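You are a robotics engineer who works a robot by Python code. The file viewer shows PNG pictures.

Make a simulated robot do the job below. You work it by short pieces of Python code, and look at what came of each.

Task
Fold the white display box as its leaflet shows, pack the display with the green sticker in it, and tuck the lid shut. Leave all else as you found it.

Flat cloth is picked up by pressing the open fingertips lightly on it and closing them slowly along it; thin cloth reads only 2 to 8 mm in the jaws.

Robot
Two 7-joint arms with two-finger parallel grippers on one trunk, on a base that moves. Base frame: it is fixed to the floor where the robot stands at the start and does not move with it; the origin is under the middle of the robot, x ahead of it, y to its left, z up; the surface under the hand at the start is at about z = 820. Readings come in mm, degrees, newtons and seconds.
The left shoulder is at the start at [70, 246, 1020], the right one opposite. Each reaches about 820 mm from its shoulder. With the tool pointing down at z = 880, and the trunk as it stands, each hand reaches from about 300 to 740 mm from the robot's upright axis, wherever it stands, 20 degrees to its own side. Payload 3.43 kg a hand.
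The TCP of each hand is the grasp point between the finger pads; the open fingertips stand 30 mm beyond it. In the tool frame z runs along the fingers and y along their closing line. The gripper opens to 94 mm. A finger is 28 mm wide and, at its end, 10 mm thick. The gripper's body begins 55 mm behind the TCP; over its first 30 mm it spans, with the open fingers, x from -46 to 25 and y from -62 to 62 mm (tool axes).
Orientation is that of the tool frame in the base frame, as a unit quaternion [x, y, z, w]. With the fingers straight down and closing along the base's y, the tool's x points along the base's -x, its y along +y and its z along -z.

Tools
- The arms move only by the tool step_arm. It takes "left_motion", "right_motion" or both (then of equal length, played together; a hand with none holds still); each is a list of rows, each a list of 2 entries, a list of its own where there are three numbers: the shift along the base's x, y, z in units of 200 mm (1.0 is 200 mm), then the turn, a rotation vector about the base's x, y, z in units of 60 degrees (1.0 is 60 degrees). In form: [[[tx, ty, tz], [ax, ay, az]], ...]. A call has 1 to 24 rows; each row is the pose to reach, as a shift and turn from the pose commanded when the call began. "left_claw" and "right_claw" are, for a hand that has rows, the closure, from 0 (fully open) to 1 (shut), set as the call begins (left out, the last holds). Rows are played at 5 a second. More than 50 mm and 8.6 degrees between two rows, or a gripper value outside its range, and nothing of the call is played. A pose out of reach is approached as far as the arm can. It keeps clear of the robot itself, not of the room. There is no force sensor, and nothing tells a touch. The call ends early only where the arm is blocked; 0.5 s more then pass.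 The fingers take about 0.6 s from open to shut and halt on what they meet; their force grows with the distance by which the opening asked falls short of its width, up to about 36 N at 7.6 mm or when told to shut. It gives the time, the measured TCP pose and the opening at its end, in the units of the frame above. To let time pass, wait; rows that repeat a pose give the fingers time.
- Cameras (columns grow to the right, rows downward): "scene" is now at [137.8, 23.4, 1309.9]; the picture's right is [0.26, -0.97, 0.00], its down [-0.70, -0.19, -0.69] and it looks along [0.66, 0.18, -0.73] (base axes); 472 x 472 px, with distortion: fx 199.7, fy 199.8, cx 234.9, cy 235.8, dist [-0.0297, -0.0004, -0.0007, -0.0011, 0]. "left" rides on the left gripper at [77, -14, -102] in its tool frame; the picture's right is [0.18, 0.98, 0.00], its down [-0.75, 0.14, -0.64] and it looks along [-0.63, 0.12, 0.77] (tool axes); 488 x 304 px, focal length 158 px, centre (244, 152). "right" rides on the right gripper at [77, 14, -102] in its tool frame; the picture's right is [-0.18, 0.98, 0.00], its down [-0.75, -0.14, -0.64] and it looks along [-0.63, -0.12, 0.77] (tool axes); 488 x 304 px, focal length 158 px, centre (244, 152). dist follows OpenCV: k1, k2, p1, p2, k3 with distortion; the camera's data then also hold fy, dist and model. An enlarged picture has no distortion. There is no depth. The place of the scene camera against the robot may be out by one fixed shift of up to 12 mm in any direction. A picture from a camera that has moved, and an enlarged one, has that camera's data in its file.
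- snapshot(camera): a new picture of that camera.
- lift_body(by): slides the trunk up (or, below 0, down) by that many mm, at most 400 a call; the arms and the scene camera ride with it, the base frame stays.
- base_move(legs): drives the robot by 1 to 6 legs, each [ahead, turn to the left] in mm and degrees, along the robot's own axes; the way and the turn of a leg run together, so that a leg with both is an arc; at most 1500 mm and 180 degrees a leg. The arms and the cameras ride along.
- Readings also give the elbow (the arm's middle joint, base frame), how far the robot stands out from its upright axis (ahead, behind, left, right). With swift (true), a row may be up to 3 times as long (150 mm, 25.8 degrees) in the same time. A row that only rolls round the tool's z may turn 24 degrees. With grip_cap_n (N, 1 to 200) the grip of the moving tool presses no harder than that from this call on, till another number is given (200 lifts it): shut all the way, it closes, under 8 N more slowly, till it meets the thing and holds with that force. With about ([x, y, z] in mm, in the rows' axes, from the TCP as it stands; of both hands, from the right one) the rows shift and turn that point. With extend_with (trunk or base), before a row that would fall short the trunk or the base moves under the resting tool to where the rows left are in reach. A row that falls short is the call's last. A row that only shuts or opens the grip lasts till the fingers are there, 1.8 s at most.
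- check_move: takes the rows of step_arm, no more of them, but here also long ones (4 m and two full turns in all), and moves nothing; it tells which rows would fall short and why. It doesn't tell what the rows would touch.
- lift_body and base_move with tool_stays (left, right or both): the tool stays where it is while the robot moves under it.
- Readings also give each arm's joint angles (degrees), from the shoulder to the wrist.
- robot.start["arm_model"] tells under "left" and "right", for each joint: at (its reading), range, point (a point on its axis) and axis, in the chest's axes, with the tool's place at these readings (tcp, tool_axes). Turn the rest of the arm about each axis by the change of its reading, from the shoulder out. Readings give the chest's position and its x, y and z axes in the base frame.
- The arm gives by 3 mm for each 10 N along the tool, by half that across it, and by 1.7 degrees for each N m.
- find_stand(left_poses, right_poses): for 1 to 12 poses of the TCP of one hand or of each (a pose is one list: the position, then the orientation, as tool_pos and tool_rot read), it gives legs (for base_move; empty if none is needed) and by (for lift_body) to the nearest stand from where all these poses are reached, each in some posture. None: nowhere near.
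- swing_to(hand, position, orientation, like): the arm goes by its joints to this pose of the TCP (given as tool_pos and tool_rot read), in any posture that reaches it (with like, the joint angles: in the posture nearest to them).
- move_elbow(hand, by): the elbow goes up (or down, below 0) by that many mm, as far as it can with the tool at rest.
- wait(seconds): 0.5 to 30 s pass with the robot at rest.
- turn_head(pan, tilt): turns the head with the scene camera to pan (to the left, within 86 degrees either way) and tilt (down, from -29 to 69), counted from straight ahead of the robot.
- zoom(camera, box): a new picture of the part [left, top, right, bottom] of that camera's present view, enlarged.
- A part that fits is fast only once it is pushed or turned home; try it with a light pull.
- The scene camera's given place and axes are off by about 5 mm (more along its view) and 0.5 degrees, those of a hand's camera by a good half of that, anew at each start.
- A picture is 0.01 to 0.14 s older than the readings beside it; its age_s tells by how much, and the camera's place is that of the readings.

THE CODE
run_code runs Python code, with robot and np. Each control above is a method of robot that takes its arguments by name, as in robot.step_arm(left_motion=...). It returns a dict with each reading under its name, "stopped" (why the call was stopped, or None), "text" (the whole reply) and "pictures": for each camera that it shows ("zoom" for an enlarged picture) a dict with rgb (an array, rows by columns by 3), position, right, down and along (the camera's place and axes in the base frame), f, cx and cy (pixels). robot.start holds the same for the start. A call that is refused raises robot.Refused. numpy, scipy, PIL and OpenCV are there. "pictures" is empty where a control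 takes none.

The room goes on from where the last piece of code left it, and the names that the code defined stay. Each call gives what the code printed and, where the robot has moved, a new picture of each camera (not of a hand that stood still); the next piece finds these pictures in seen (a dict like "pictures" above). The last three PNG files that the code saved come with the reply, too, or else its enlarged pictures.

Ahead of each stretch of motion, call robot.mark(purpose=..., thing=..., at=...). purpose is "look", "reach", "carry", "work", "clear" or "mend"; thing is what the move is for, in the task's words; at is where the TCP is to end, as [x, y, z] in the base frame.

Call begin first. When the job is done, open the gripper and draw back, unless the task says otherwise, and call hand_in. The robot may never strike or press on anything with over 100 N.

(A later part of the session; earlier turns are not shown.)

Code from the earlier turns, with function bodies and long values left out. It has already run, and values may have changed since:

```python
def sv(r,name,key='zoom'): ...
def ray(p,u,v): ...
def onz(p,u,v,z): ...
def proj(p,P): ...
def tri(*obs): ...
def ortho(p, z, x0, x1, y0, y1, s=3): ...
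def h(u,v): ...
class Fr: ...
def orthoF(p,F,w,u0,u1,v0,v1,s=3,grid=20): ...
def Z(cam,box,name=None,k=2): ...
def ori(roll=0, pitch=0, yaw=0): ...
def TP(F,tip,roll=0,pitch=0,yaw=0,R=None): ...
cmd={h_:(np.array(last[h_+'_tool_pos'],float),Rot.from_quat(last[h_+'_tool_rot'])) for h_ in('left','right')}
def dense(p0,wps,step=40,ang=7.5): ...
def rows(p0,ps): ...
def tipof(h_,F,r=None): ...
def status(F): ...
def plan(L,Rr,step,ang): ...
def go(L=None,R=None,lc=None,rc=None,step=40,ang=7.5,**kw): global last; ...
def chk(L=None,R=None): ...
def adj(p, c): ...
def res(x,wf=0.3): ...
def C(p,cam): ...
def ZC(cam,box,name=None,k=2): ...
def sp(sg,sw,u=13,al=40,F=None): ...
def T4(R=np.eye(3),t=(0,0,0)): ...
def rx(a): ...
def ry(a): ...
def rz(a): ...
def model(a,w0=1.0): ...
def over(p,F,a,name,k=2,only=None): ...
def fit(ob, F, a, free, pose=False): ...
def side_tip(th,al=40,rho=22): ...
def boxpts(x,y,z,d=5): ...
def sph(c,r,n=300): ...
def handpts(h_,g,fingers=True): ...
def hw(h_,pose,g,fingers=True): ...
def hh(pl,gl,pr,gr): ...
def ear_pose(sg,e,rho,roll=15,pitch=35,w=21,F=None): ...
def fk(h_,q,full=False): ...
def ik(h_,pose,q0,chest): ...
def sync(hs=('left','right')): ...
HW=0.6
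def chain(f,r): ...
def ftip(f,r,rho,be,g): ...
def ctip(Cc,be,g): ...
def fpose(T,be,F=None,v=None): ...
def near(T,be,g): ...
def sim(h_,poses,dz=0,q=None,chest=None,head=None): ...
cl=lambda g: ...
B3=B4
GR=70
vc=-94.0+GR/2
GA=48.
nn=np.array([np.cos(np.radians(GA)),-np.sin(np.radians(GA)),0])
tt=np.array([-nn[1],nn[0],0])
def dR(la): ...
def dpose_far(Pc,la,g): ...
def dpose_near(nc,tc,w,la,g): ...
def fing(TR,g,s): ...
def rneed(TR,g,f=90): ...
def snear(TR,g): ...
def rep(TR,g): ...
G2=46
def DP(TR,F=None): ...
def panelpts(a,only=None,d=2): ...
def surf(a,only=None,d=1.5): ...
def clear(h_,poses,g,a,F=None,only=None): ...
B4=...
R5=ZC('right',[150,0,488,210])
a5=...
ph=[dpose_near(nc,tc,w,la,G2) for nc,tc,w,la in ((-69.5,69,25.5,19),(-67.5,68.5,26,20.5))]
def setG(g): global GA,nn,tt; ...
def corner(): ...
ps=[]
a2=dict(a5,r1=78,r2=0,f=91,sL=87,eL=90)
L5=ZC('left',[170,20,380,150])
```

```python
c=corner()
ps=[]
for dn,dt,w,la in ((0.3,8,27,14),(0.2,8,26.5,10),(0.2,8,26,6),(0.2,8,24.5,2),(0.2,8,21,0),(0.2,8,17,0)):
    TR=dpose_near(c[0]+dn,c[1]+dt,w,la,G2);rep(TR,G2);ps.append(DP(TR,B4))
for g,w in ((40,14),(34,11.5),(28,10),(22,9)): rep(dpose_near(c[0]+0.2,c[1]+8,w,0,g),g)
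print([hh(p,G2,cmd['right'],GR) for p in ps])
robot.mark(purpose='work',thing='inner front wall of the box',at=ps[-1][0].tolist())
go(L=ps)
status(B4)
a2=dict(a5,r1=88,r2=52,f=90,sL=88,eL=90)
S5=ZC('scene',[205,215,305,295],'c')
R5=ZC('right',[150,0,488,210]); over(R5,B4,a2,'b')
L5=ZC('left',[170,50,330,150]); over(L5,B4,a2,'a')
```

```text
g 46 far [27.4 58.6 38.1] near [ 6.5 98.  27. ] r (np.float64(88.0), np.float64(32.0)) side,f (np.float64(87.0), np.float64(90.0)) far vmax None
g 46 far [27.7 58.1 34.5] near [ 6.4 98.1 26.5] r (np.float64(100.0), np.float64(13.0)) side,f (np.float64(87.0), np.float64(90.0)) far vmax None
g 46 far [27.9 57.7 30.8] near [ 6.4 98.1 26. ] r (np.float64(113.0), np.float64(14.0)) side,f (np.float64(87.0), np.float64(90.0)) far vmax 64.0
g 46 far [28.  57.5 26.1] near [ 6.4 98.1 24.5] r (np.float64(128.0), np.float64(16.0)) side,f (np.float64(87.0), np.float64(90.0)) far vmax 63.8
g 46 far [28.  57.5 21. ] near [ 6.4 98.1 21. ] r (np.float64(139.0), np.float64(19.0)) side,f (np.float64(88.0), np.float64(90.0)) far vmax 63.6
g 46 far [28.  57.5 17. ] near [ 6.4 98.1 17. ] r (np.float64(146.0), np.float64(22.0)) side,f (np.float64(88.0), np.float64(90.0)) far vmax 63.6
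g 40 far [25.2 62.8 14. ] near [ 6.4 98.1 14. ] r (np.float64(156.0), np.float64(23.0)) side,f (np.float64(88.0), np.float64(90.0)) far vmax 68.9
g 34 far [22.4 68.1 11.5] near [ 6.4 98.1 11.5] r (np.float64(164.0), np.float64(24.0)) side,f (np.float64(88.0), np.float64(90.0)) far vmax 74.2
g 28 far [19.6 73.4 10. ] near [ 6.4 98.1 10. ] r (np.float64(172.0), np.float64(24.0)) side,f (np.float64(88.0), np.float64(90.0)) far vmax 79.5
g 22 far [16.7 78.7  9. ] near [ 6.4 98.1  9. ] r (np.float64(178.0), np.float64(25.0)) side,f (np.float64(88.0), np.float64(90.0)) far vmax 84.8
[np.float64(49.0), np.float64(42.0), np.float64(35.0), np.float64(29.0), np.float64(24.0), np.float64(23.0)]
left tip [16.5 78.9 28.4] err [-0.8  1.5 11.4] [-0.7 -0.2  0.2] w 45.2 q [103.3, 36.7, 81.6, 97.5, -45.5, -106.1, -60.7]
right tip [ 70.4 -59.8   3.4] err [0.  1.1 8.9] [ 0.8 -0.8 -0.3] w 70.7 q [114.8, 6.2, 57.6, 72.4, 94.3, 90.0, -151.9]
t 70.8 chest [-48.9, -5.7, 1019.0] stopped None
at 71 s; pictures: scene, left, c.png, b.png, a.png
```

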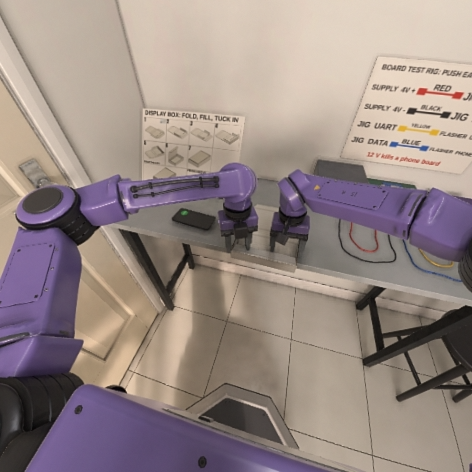

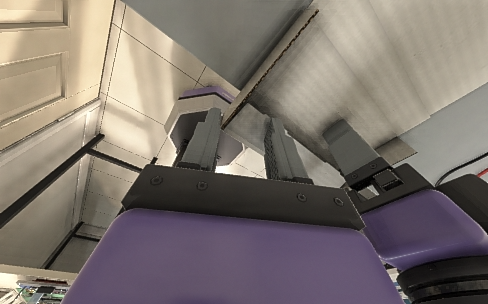

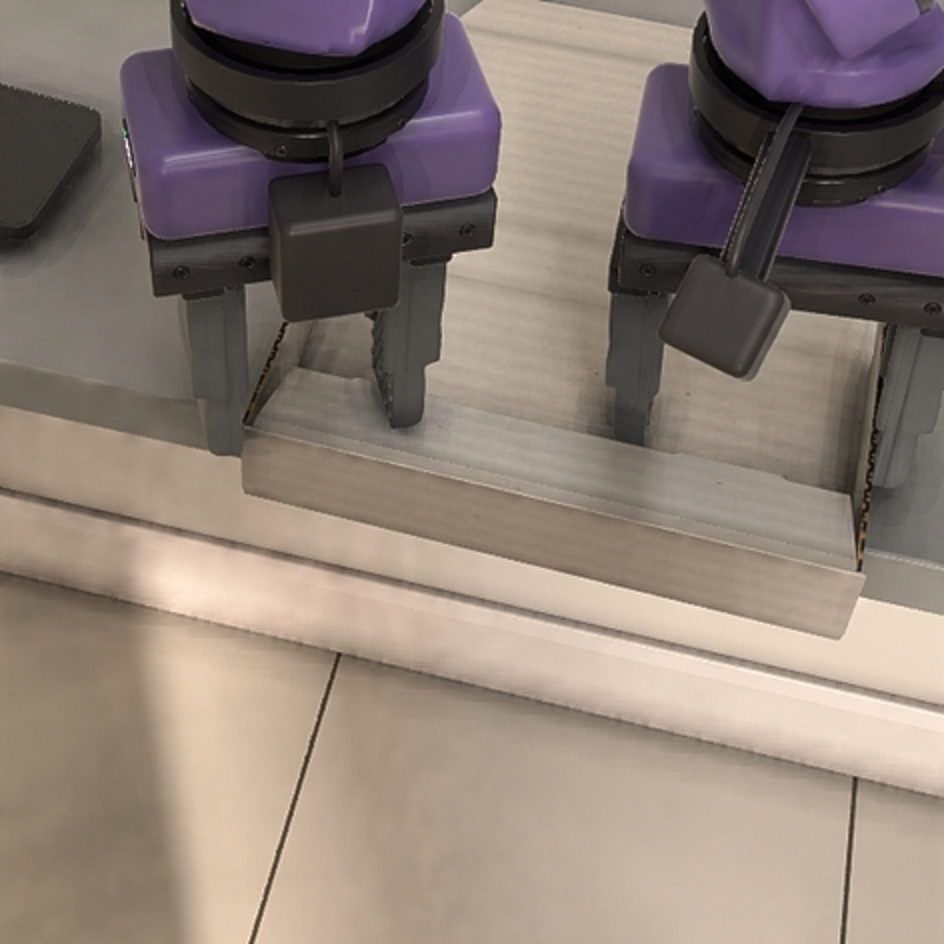

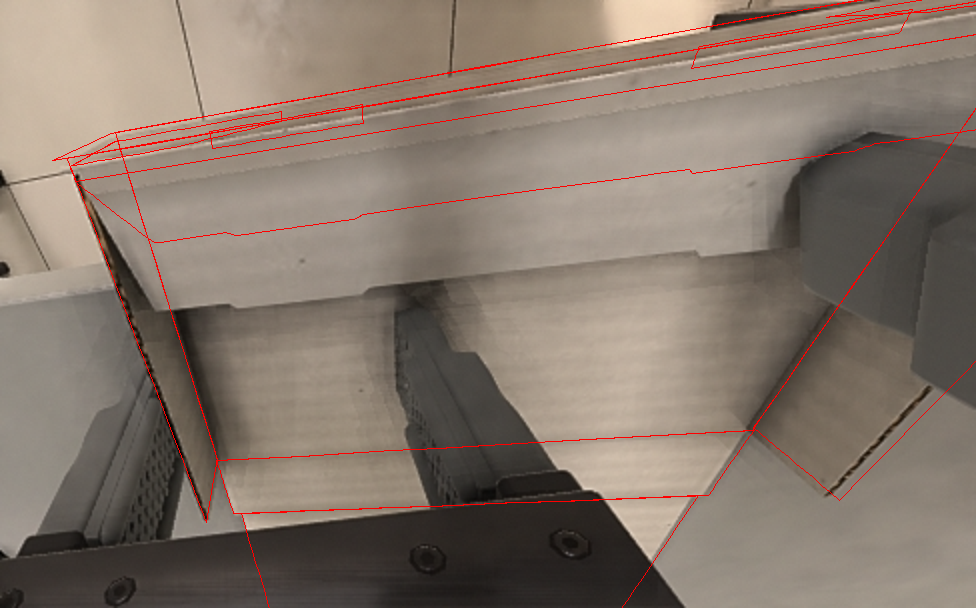

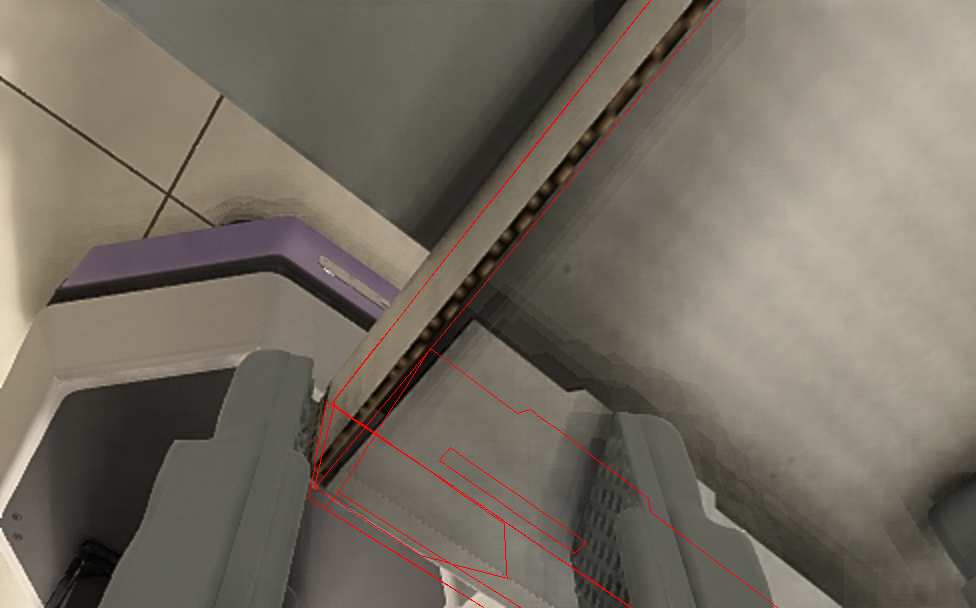

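```python
Z('right',[160,45,235,120],'a');Z('scene',[280,248,305,273],'b')
robot.mark(purpose='mend',thing='inner front wall of the box',at=DP(dpose_near(c[0]+0.2,c[1]+8,27.5,0,G2),B4)[0].tolist())
go(L=[DP(dpose_near(c[0]+0.2,c[1]+8,27.5,0,G2),B4)])
status(B4)
Z('left',[212,95,272,135],'c')
```

```text
left tip [17.  78.8 29.9] err [-0.2  1.3  2.4] [-0.5  0.  -0. ] w 45.8 q [103.9, 36.5, 81.2, 97.4, -44.8, -106.5, -60.5]
right tip [ 70.3 -59.9   3.4] err [-0.   1.   8.9] [ 0.8 -0.6 -0.4] w 70.8 q [115.0, 6.2, 57.7, 72.6, 94.4, 90.2, -151.9]
t 71.3 chest [-47.3, -5.6, 1019.2] stopped None
at 71 s; pictures: scene, a.png, b.png, c.png
```

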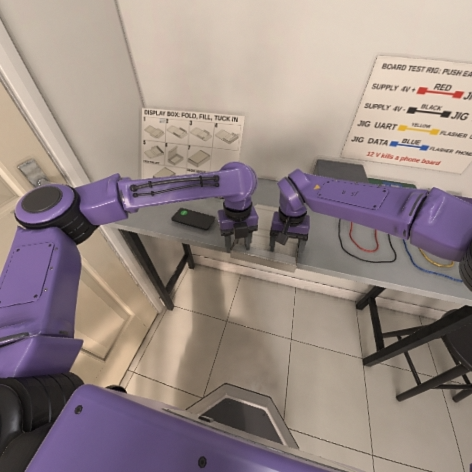

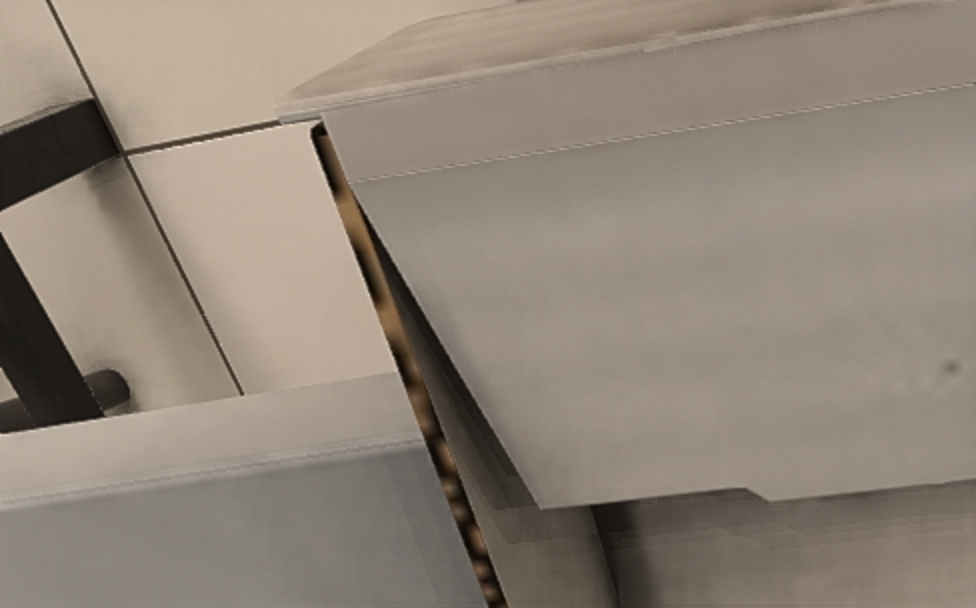

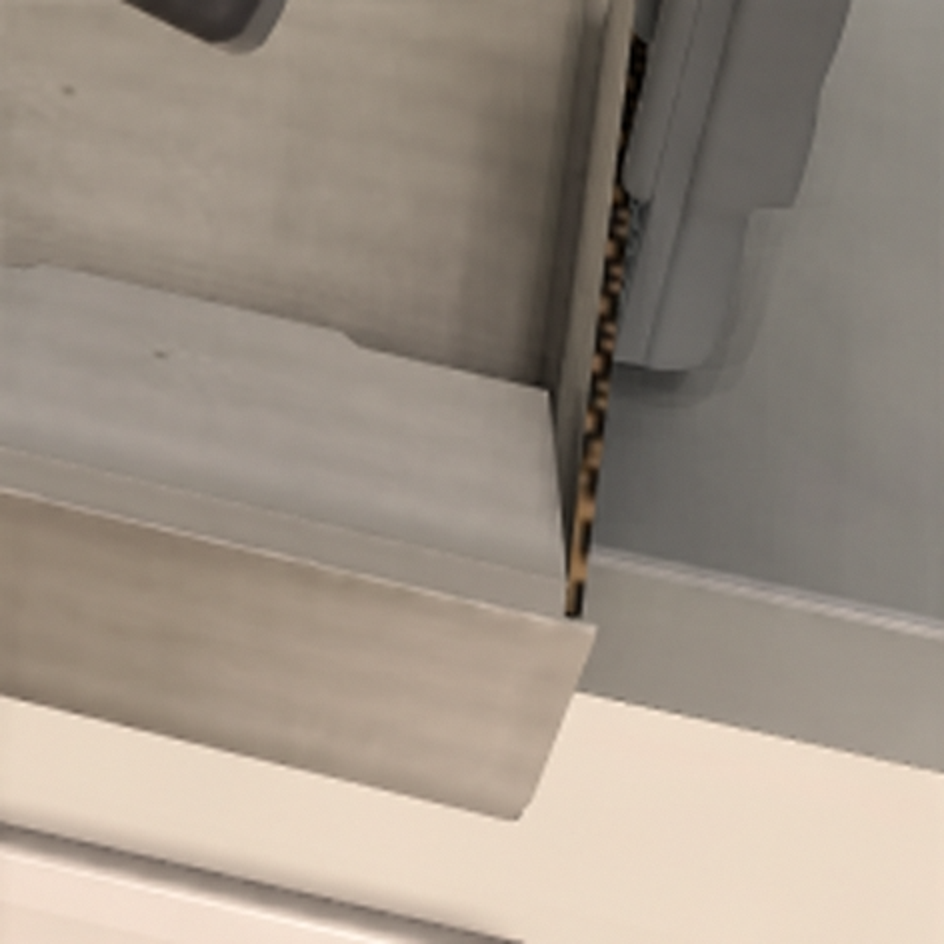

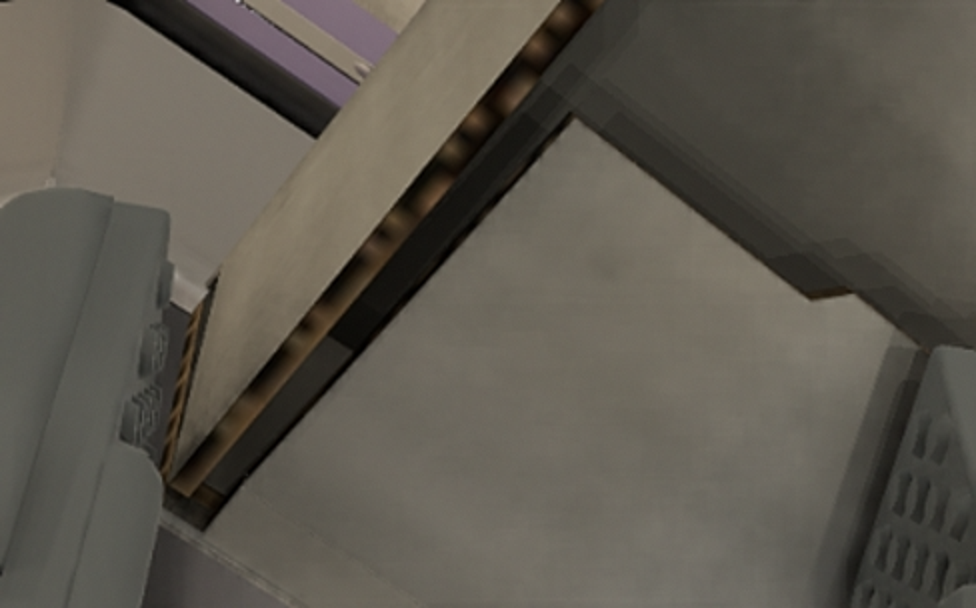

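```python
GR=74
holdR=TP(B3,[71,vc-4,-5.5],-5)
robot.mark(purpose='mend',thing='right side wall of the box',at=holdR[0].tolist())
go(R=[holdR,holdR],rc=cl(GR))
status(B4)
Z('right',[150,45,235,125],'a');Z('scene',[280,243,310,273],'b')
R5=ZC('right',[150,0,488,210]); over(R5,B4,dict(a2,r1=90,r2=22,sR=89),'c')
```

```text
left tip [17.2 78.8 30. ] err [-0.   1.1  2.5] [-0.1 -0.   0.1] w 45.8 q [104.0, 36.4, 81.1, 97.4, -44.8, -106.6, -60.3]
right tip [ 69.1 -62.    4.3] err [-1.2  0.8  9.8] [ 1.2 -0.4 -0.3] w 73.2 q [114.9, 6.7, 57.8, 72.9, 94.5, 90.0, -152.0]
t 72.2 chest [-47.2, -5.7, 1019.6] stopped None
at 72 s; pictures: scene, a.png, b.png, c.png
```

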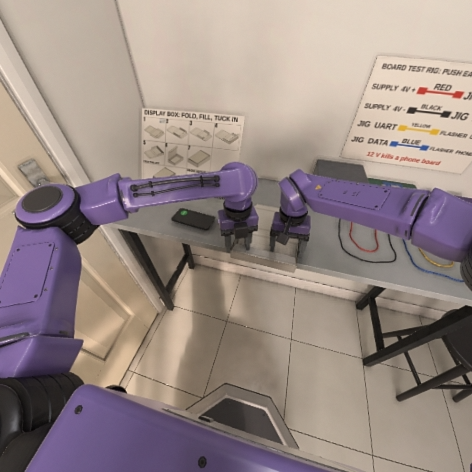

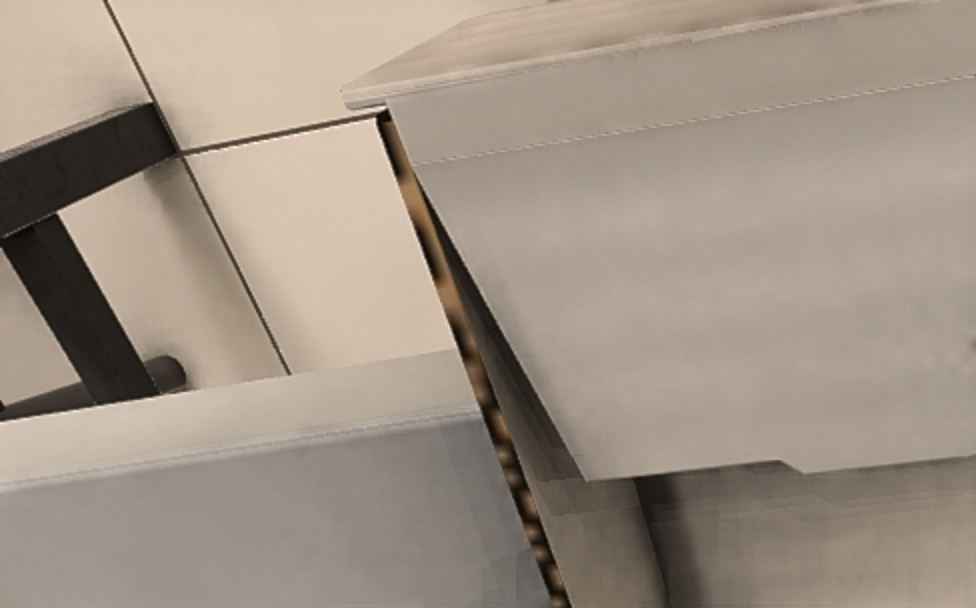

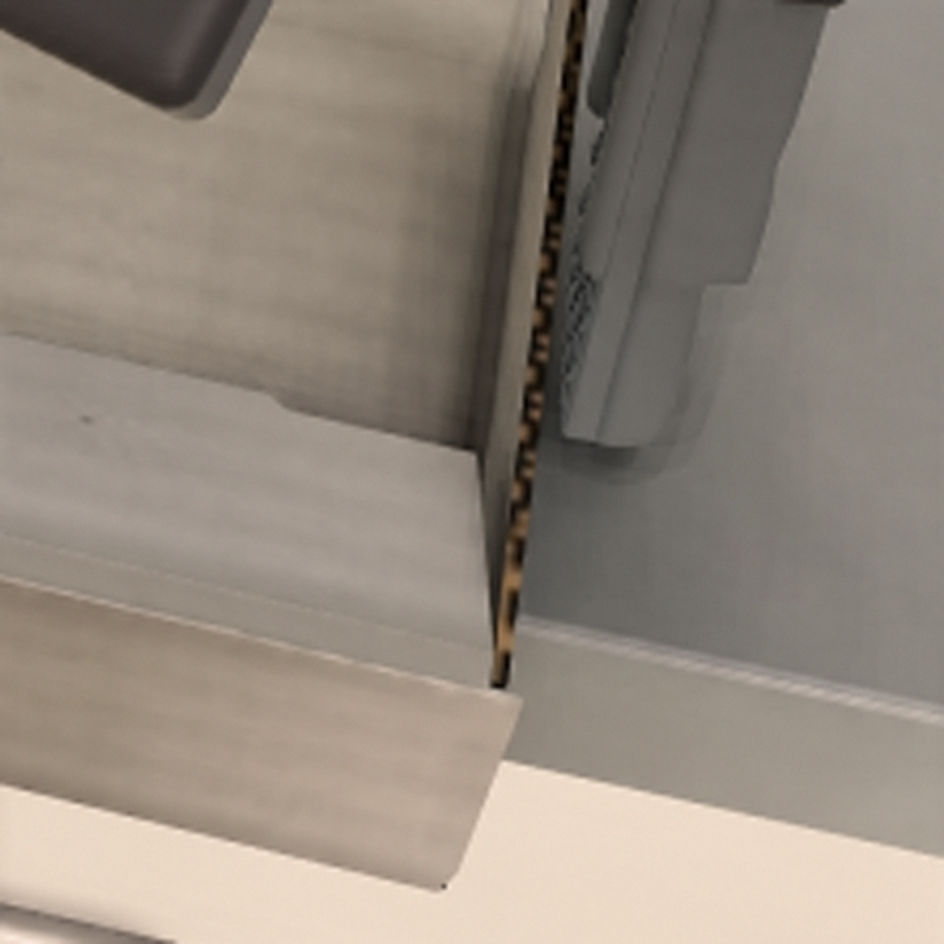

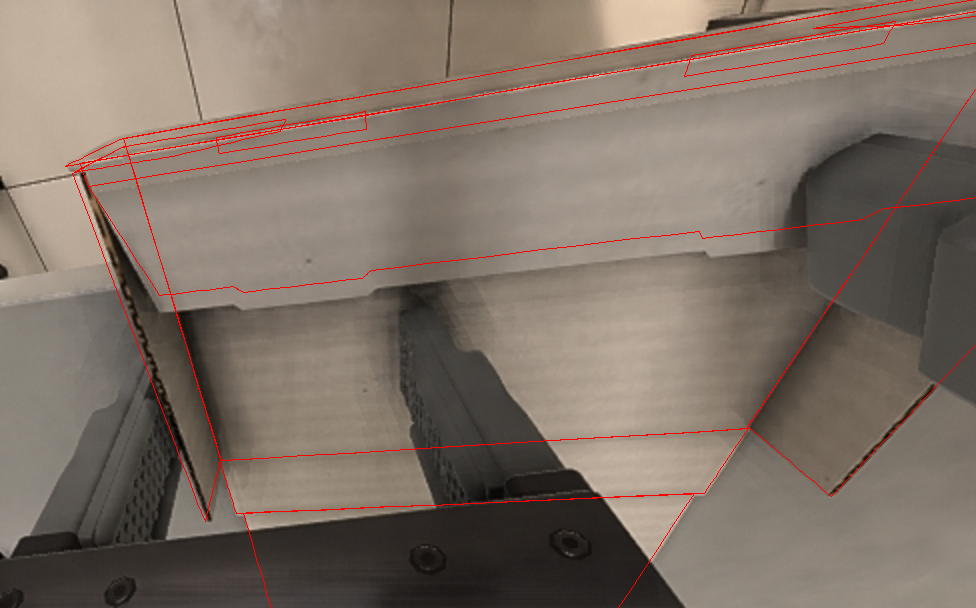

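```python
ps=[DP(dpose_near(c[0]+dn,c[1]+dt,w,la,G2),B4) for dn,dt,w,la in ((-0.3,8,28,7),(-0.5,8,28,13))]
robot.mark(purpose='mend',thing='inner front wall of the box',at=ps[-1][0].tolist())
go(L=ps)
status(B4)
Z('right',[150,45,235,125],'a');Z('scene',[280,243,310,273],'b');Z('left',[205,100,265,140],'c')
```

```text
left tip [15.6 78.1 32.3] err [-0.9 -0.8 -0.9] [-0.1  0.2 -0. ] w 46.2 q [98.6, 46.4, 87.8, 105.8, -53.4, -95.1, -66.1]
right tip [ 69.2 -62.    4.3] err [-1.1  0.8  9.8] [ 1.2 -0.3 -0.2] w 73.3 q [114.9, 6.7, 57.8, 73.0, 94.5, 90.0, -152.1]
t 73.1 chest [-45.6, -6.4, 1018.8] stopped None
at 73 s; pictures: scene, left, a.png, b.png, c.png
```

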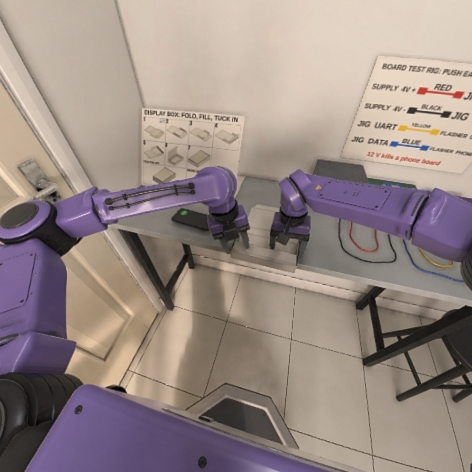

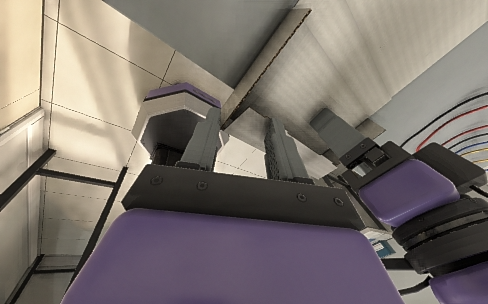

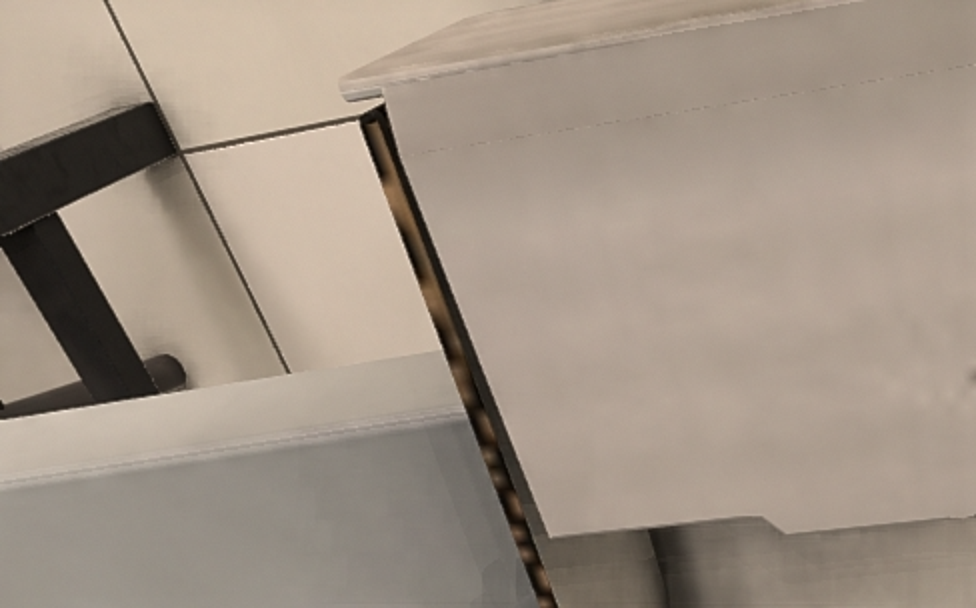

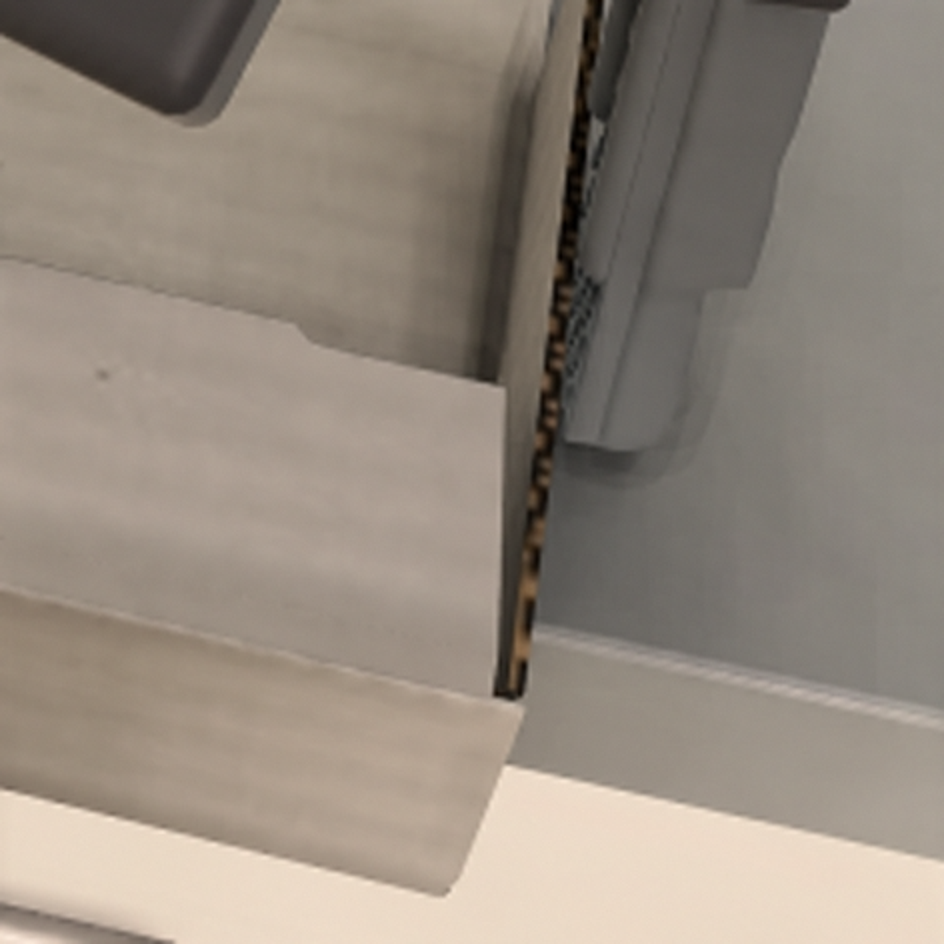

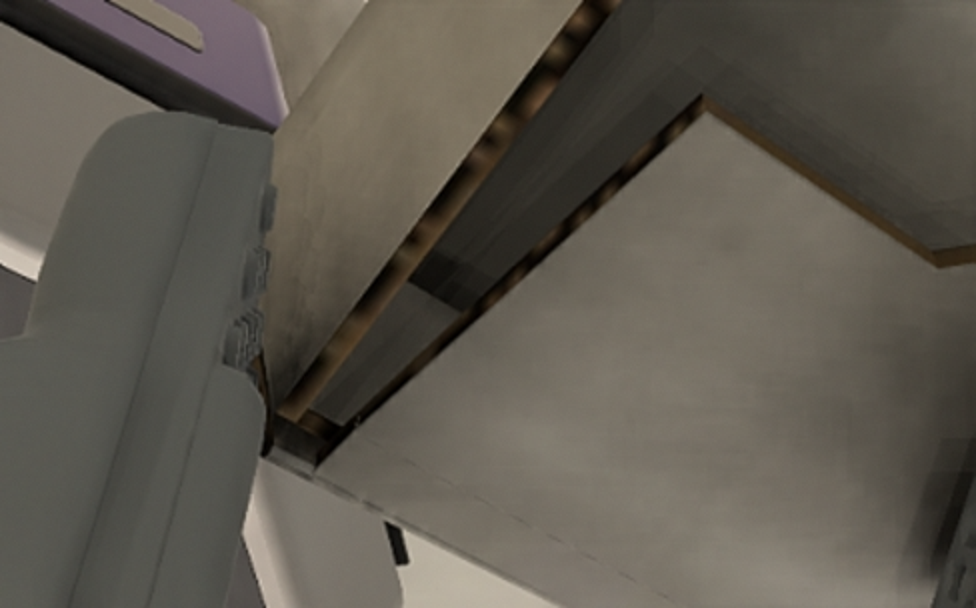

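```python
ps=[DP(dpose_near(c[0]+dn,c[1]+dt,w,la,G2),B4) for dn,dt,w,la in ((-0.5,8,27.5,8),(-0.5,8,26.5,3),(-0.5,8,24,0),(-0.5,8,21,0))]
robot.mark(purpose='work',thing='inner front wall of the box',at=ps[-1][0].tolist())
go(L=ps)
status(B4)
Z('right',[150,45,235,125],'a');Z('scene',[205,215,305,295],'b');Z('left',[205,90,285,140],'c')
```

```text
left tip [17.  80.3 26.1] err [-0.   2.   5.1] [-0.2 -0.3 -0. ] w 45.8 q [103.2, 36.4, 81.3, 97.6, -45.9, -106.2, -60.3]
right tip [ 69.1 -61.9   4.3] err [-1.2  0.9  9.8] [ 1.1 -0.5 -0.2] w 73.0 q [114.9, 6.7, 57.7, 73.0, 94.4, 89.9, -152.0]
t 74.4 chest [-46.6, -6.3, 1019.6] stopped None
at 75 s; pictures: scene, left, a.png, b.png, c.png
```

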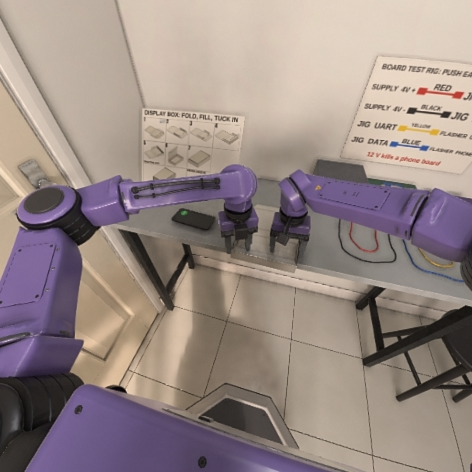

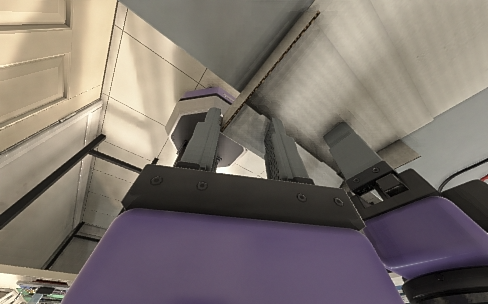

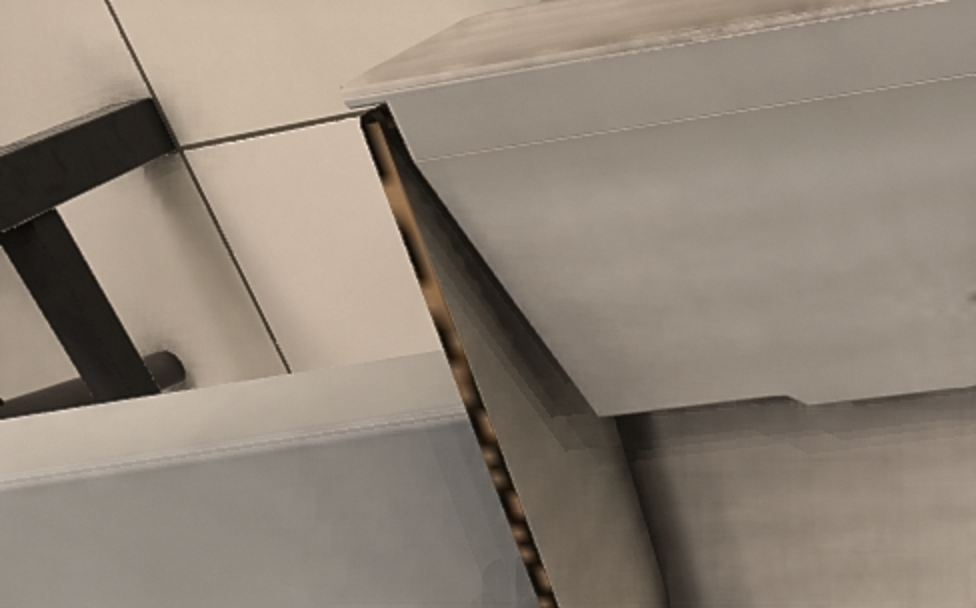

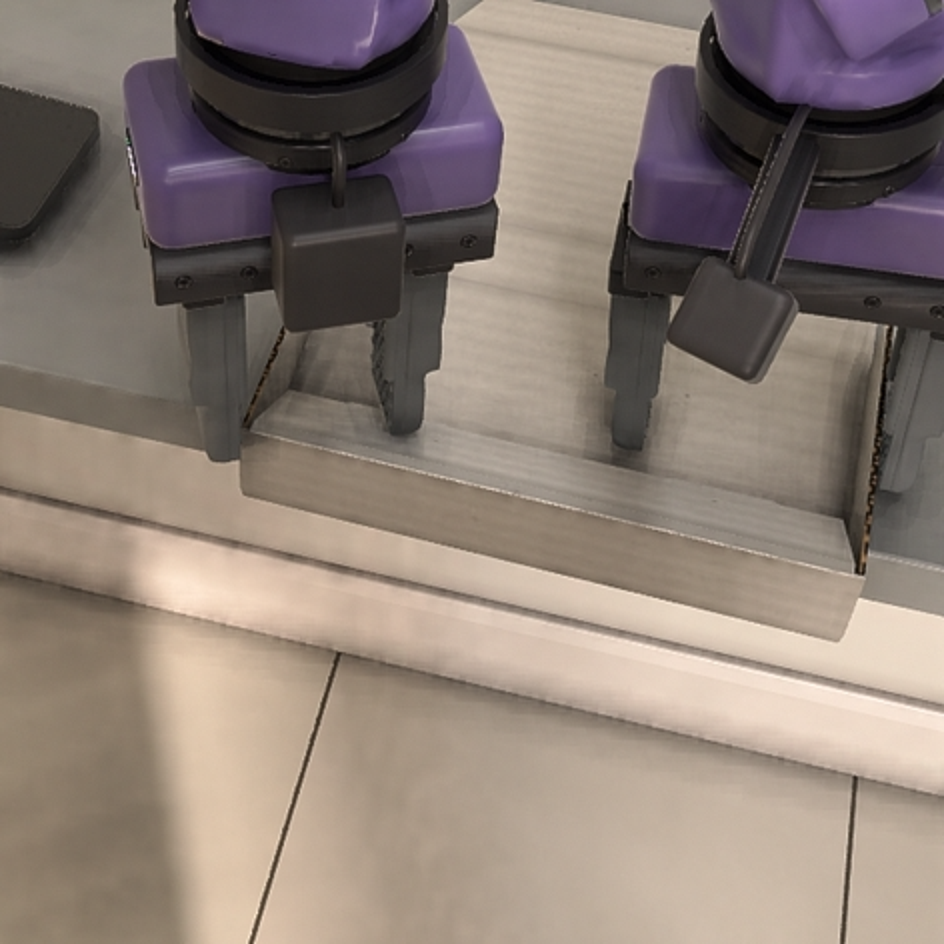

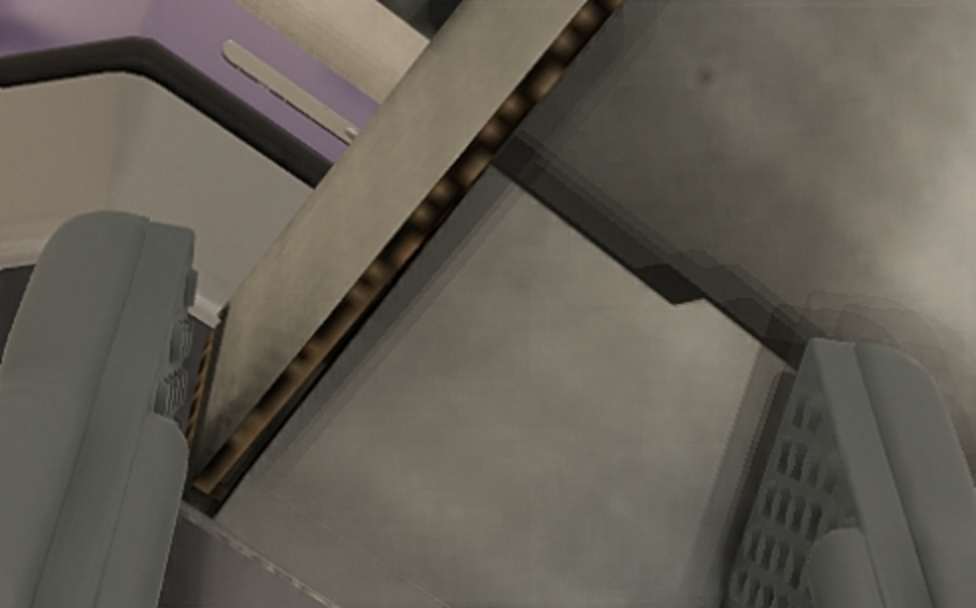

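```python
ps=[DP(dpose_near(c[0]+dn,c[1]+dt,w,la,G2),B4) for dn,dt,w,la in ((-0.8,8,18,0),(-0.8,8,15,0))]
go(L=ps)
status(B4)
Z('right',[150,45,235,125],'a');Z('scene',[205,215,305,295],'b');Z('left',[205,90,285,140],'c')
```

```text
left tip [19.  78.9 18.2] err [2.1 0.3 3.2] [-0.1 -0.4  0.3] w 46.4 q [102.5, 36.5, 81.0, 97.8, -47.2, -105.3, -60.5]
right tip [ 69.  -61.9   4.3] err [-1.3  0.8  9.8] [ 1.2 -0.3 -0.2] w 73.1 q [114.9, 6.7, 57.8, 73.1, 94.5, 89.9, -152.1]
t 75.5 chest [-45.7, -6.2, 1020.7] stopped None
at 76 s; pictures: scene, left, a.png, b.png, c.png
```

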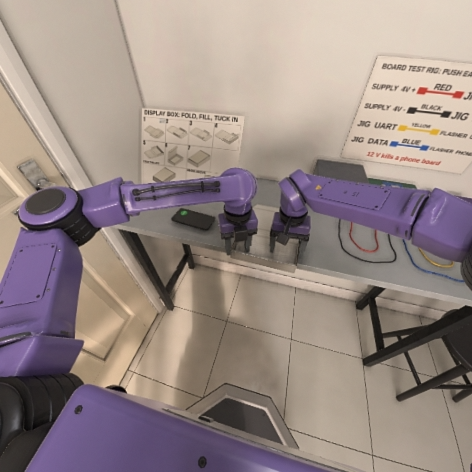

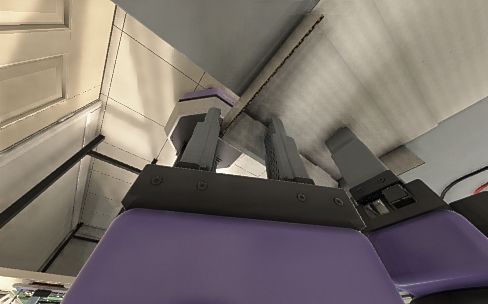

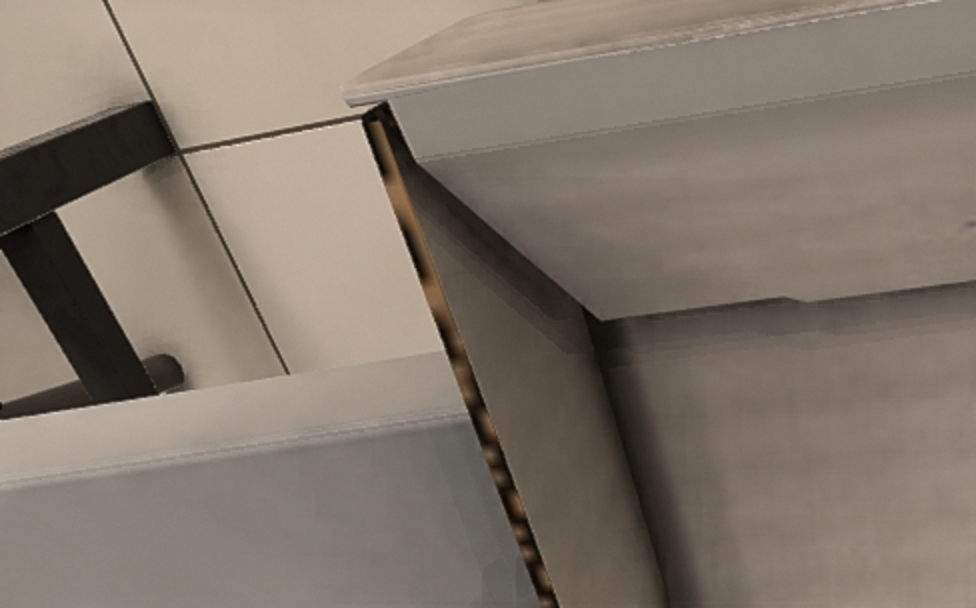

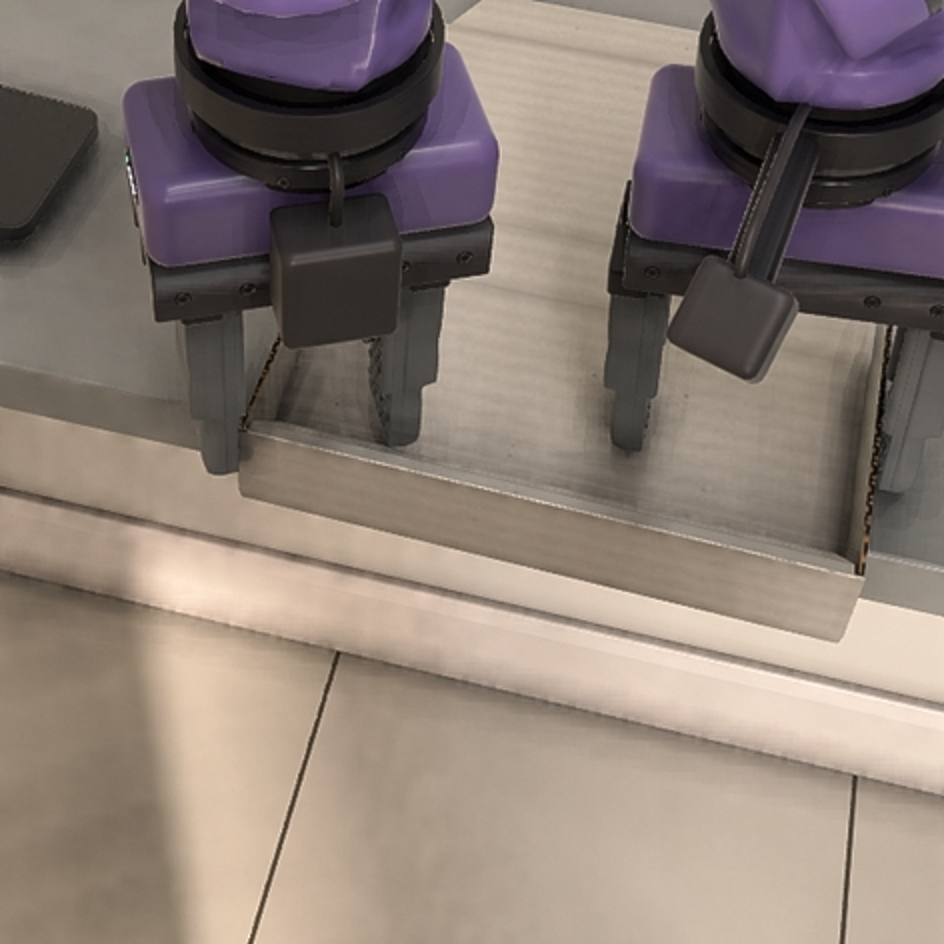

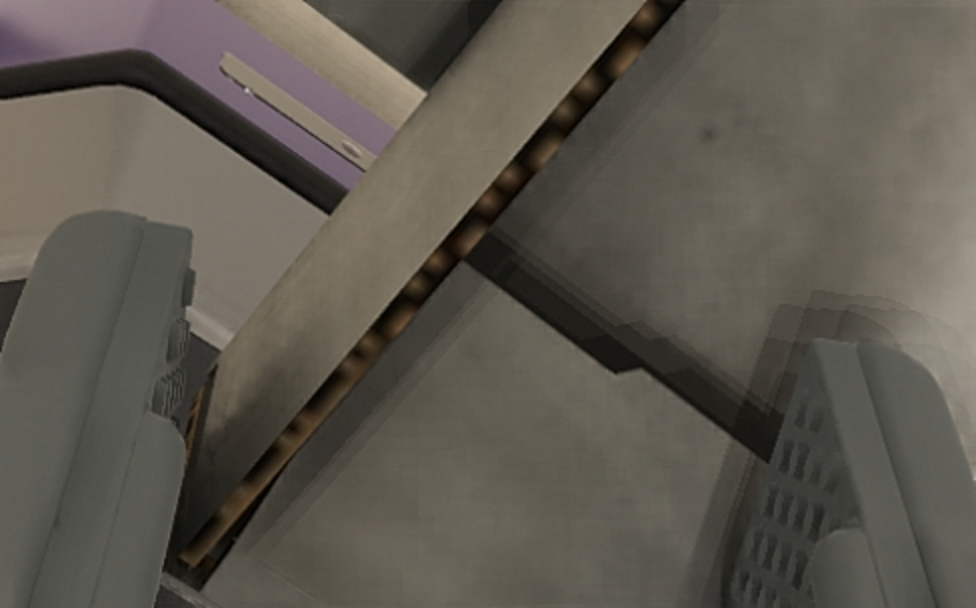

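```python
for g,w in ((39,12.5),(32,10.5),(26,9.5)):
    p=DP(dpose_near(c[0]-1.0,c[1]+7.5,w,0,g),B4)
    go(L=[p],lc=cl(g)); status(B4)
a2=dict(a5,r1=90,r2=82,f=90,sL=88,eL=90,sR=90)
Z('right',[150,25,330,125],'a');Z('scene',[205,215,305,295],'b');Z('left',[205,90,285,140],'c')
```

```text
left tip [16.2 81.8 13.9] err [1.6 0.2 1.4] [-0.2 -0.1  0.5] w 39.5 q [102.3, 37.2, 80.8, 98.6, -47.5, -104.8, -60.4]
right tip [ 69.1 -62.3   4.3] err [-1.2  0.5  9.8] [ 1.2 -0.4  0. ] w 73.0 q [114.9, 6.7, 57.8, 73.1, 94.5, 90.0, -152.3]
t 76.3 chest [-45.6, -6.3, 1020.8] stopped None
left tip [17.4 85.1 14.2] err [4.  0.3 3.7] [-0.  -0.8  0.6] w 33.8 q [102.5, 38.0, 80.7, 99.4, -48.3, -104.5, -60.3]
right tip [ 68.6 -62.1   4.2] err [-1.6  0.6  9.7] [ 1.3 -0.3  0.1] w 73.4 q [114.9, 6.8, 57.8, 73.1, 94.5, 90.0, -152.4]
t 77.1 chest [-45.5, -6.6, 1020.8] stopped None
left tip [14.8 86.5 15.1] err [ 2.9 -0.7  5.6] [-0.5 -0.8  0.9] w 29.4 q [102.5, 38.8, 80.7, 99.9, -48.3, -104.2, -60.5]
right tip [ 67.5 -61.9   2.4] err [-2.6  0.9  7.9] [ 1.2 -0.   0.4] w 73.4 q [114.9, 6.8, 57.9, 73.2, 94.6, 90.0, -152.6]
t 78.1 chest [-45.6, -6.7, 1020.8] stopped None
at 78 s; pictures: scene, left, a.png, b.png, c.png
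```

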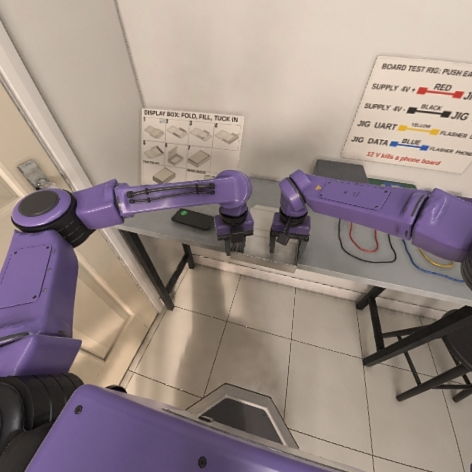

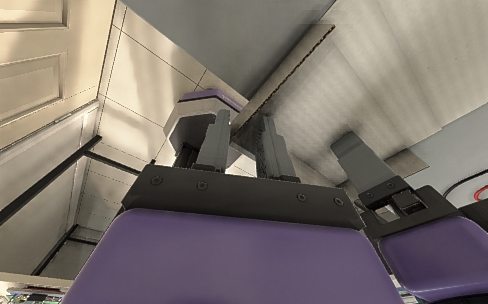

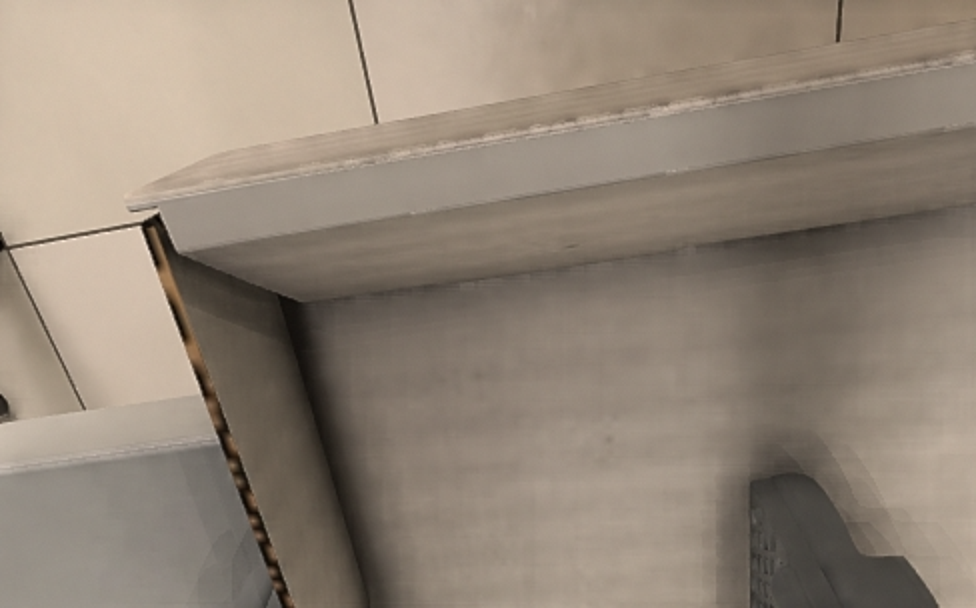

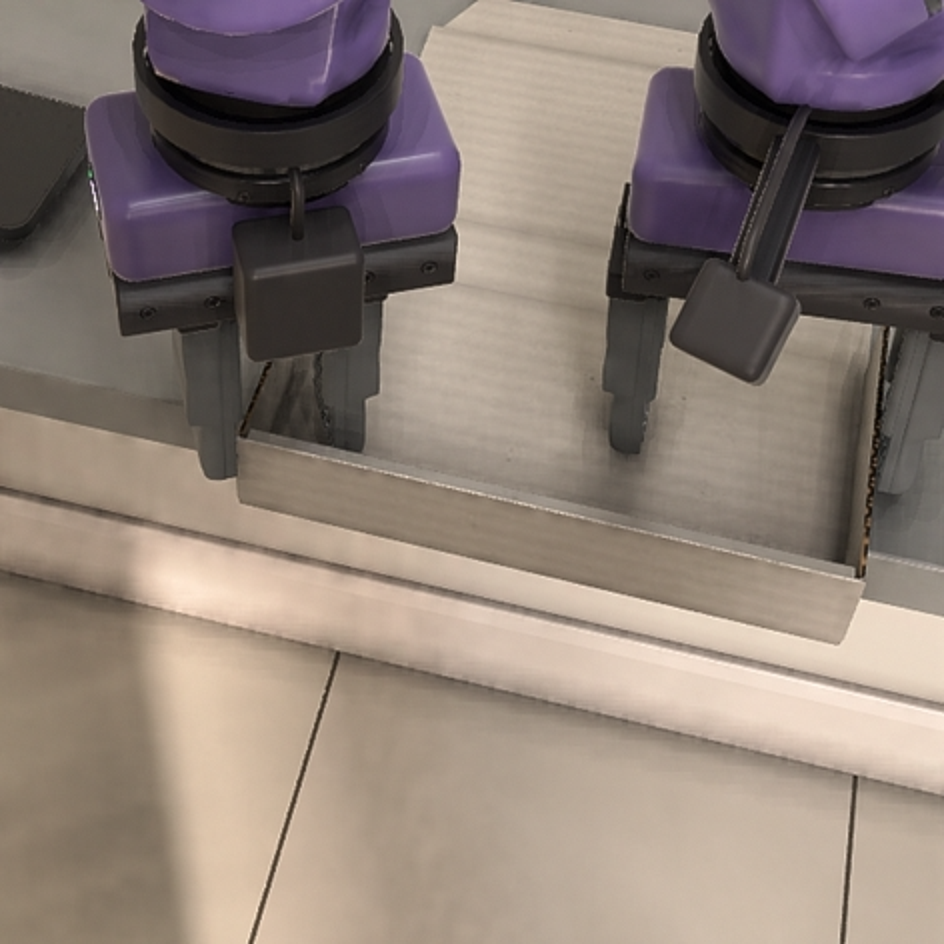

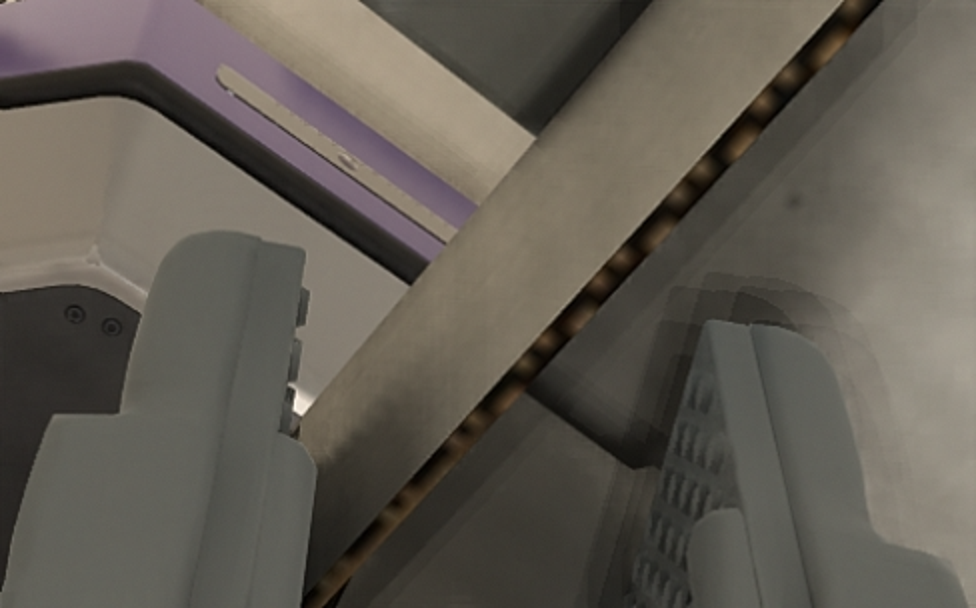

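```python
S5=ZC('scene',[195,200,325,305],'c')
R5=ZC('right',[150,0,488,210],'b')
R6=ZC('right',[215,20,335,95],'a')
```

```text
at 78 s; pictures: c.png, b.png, a.png
```

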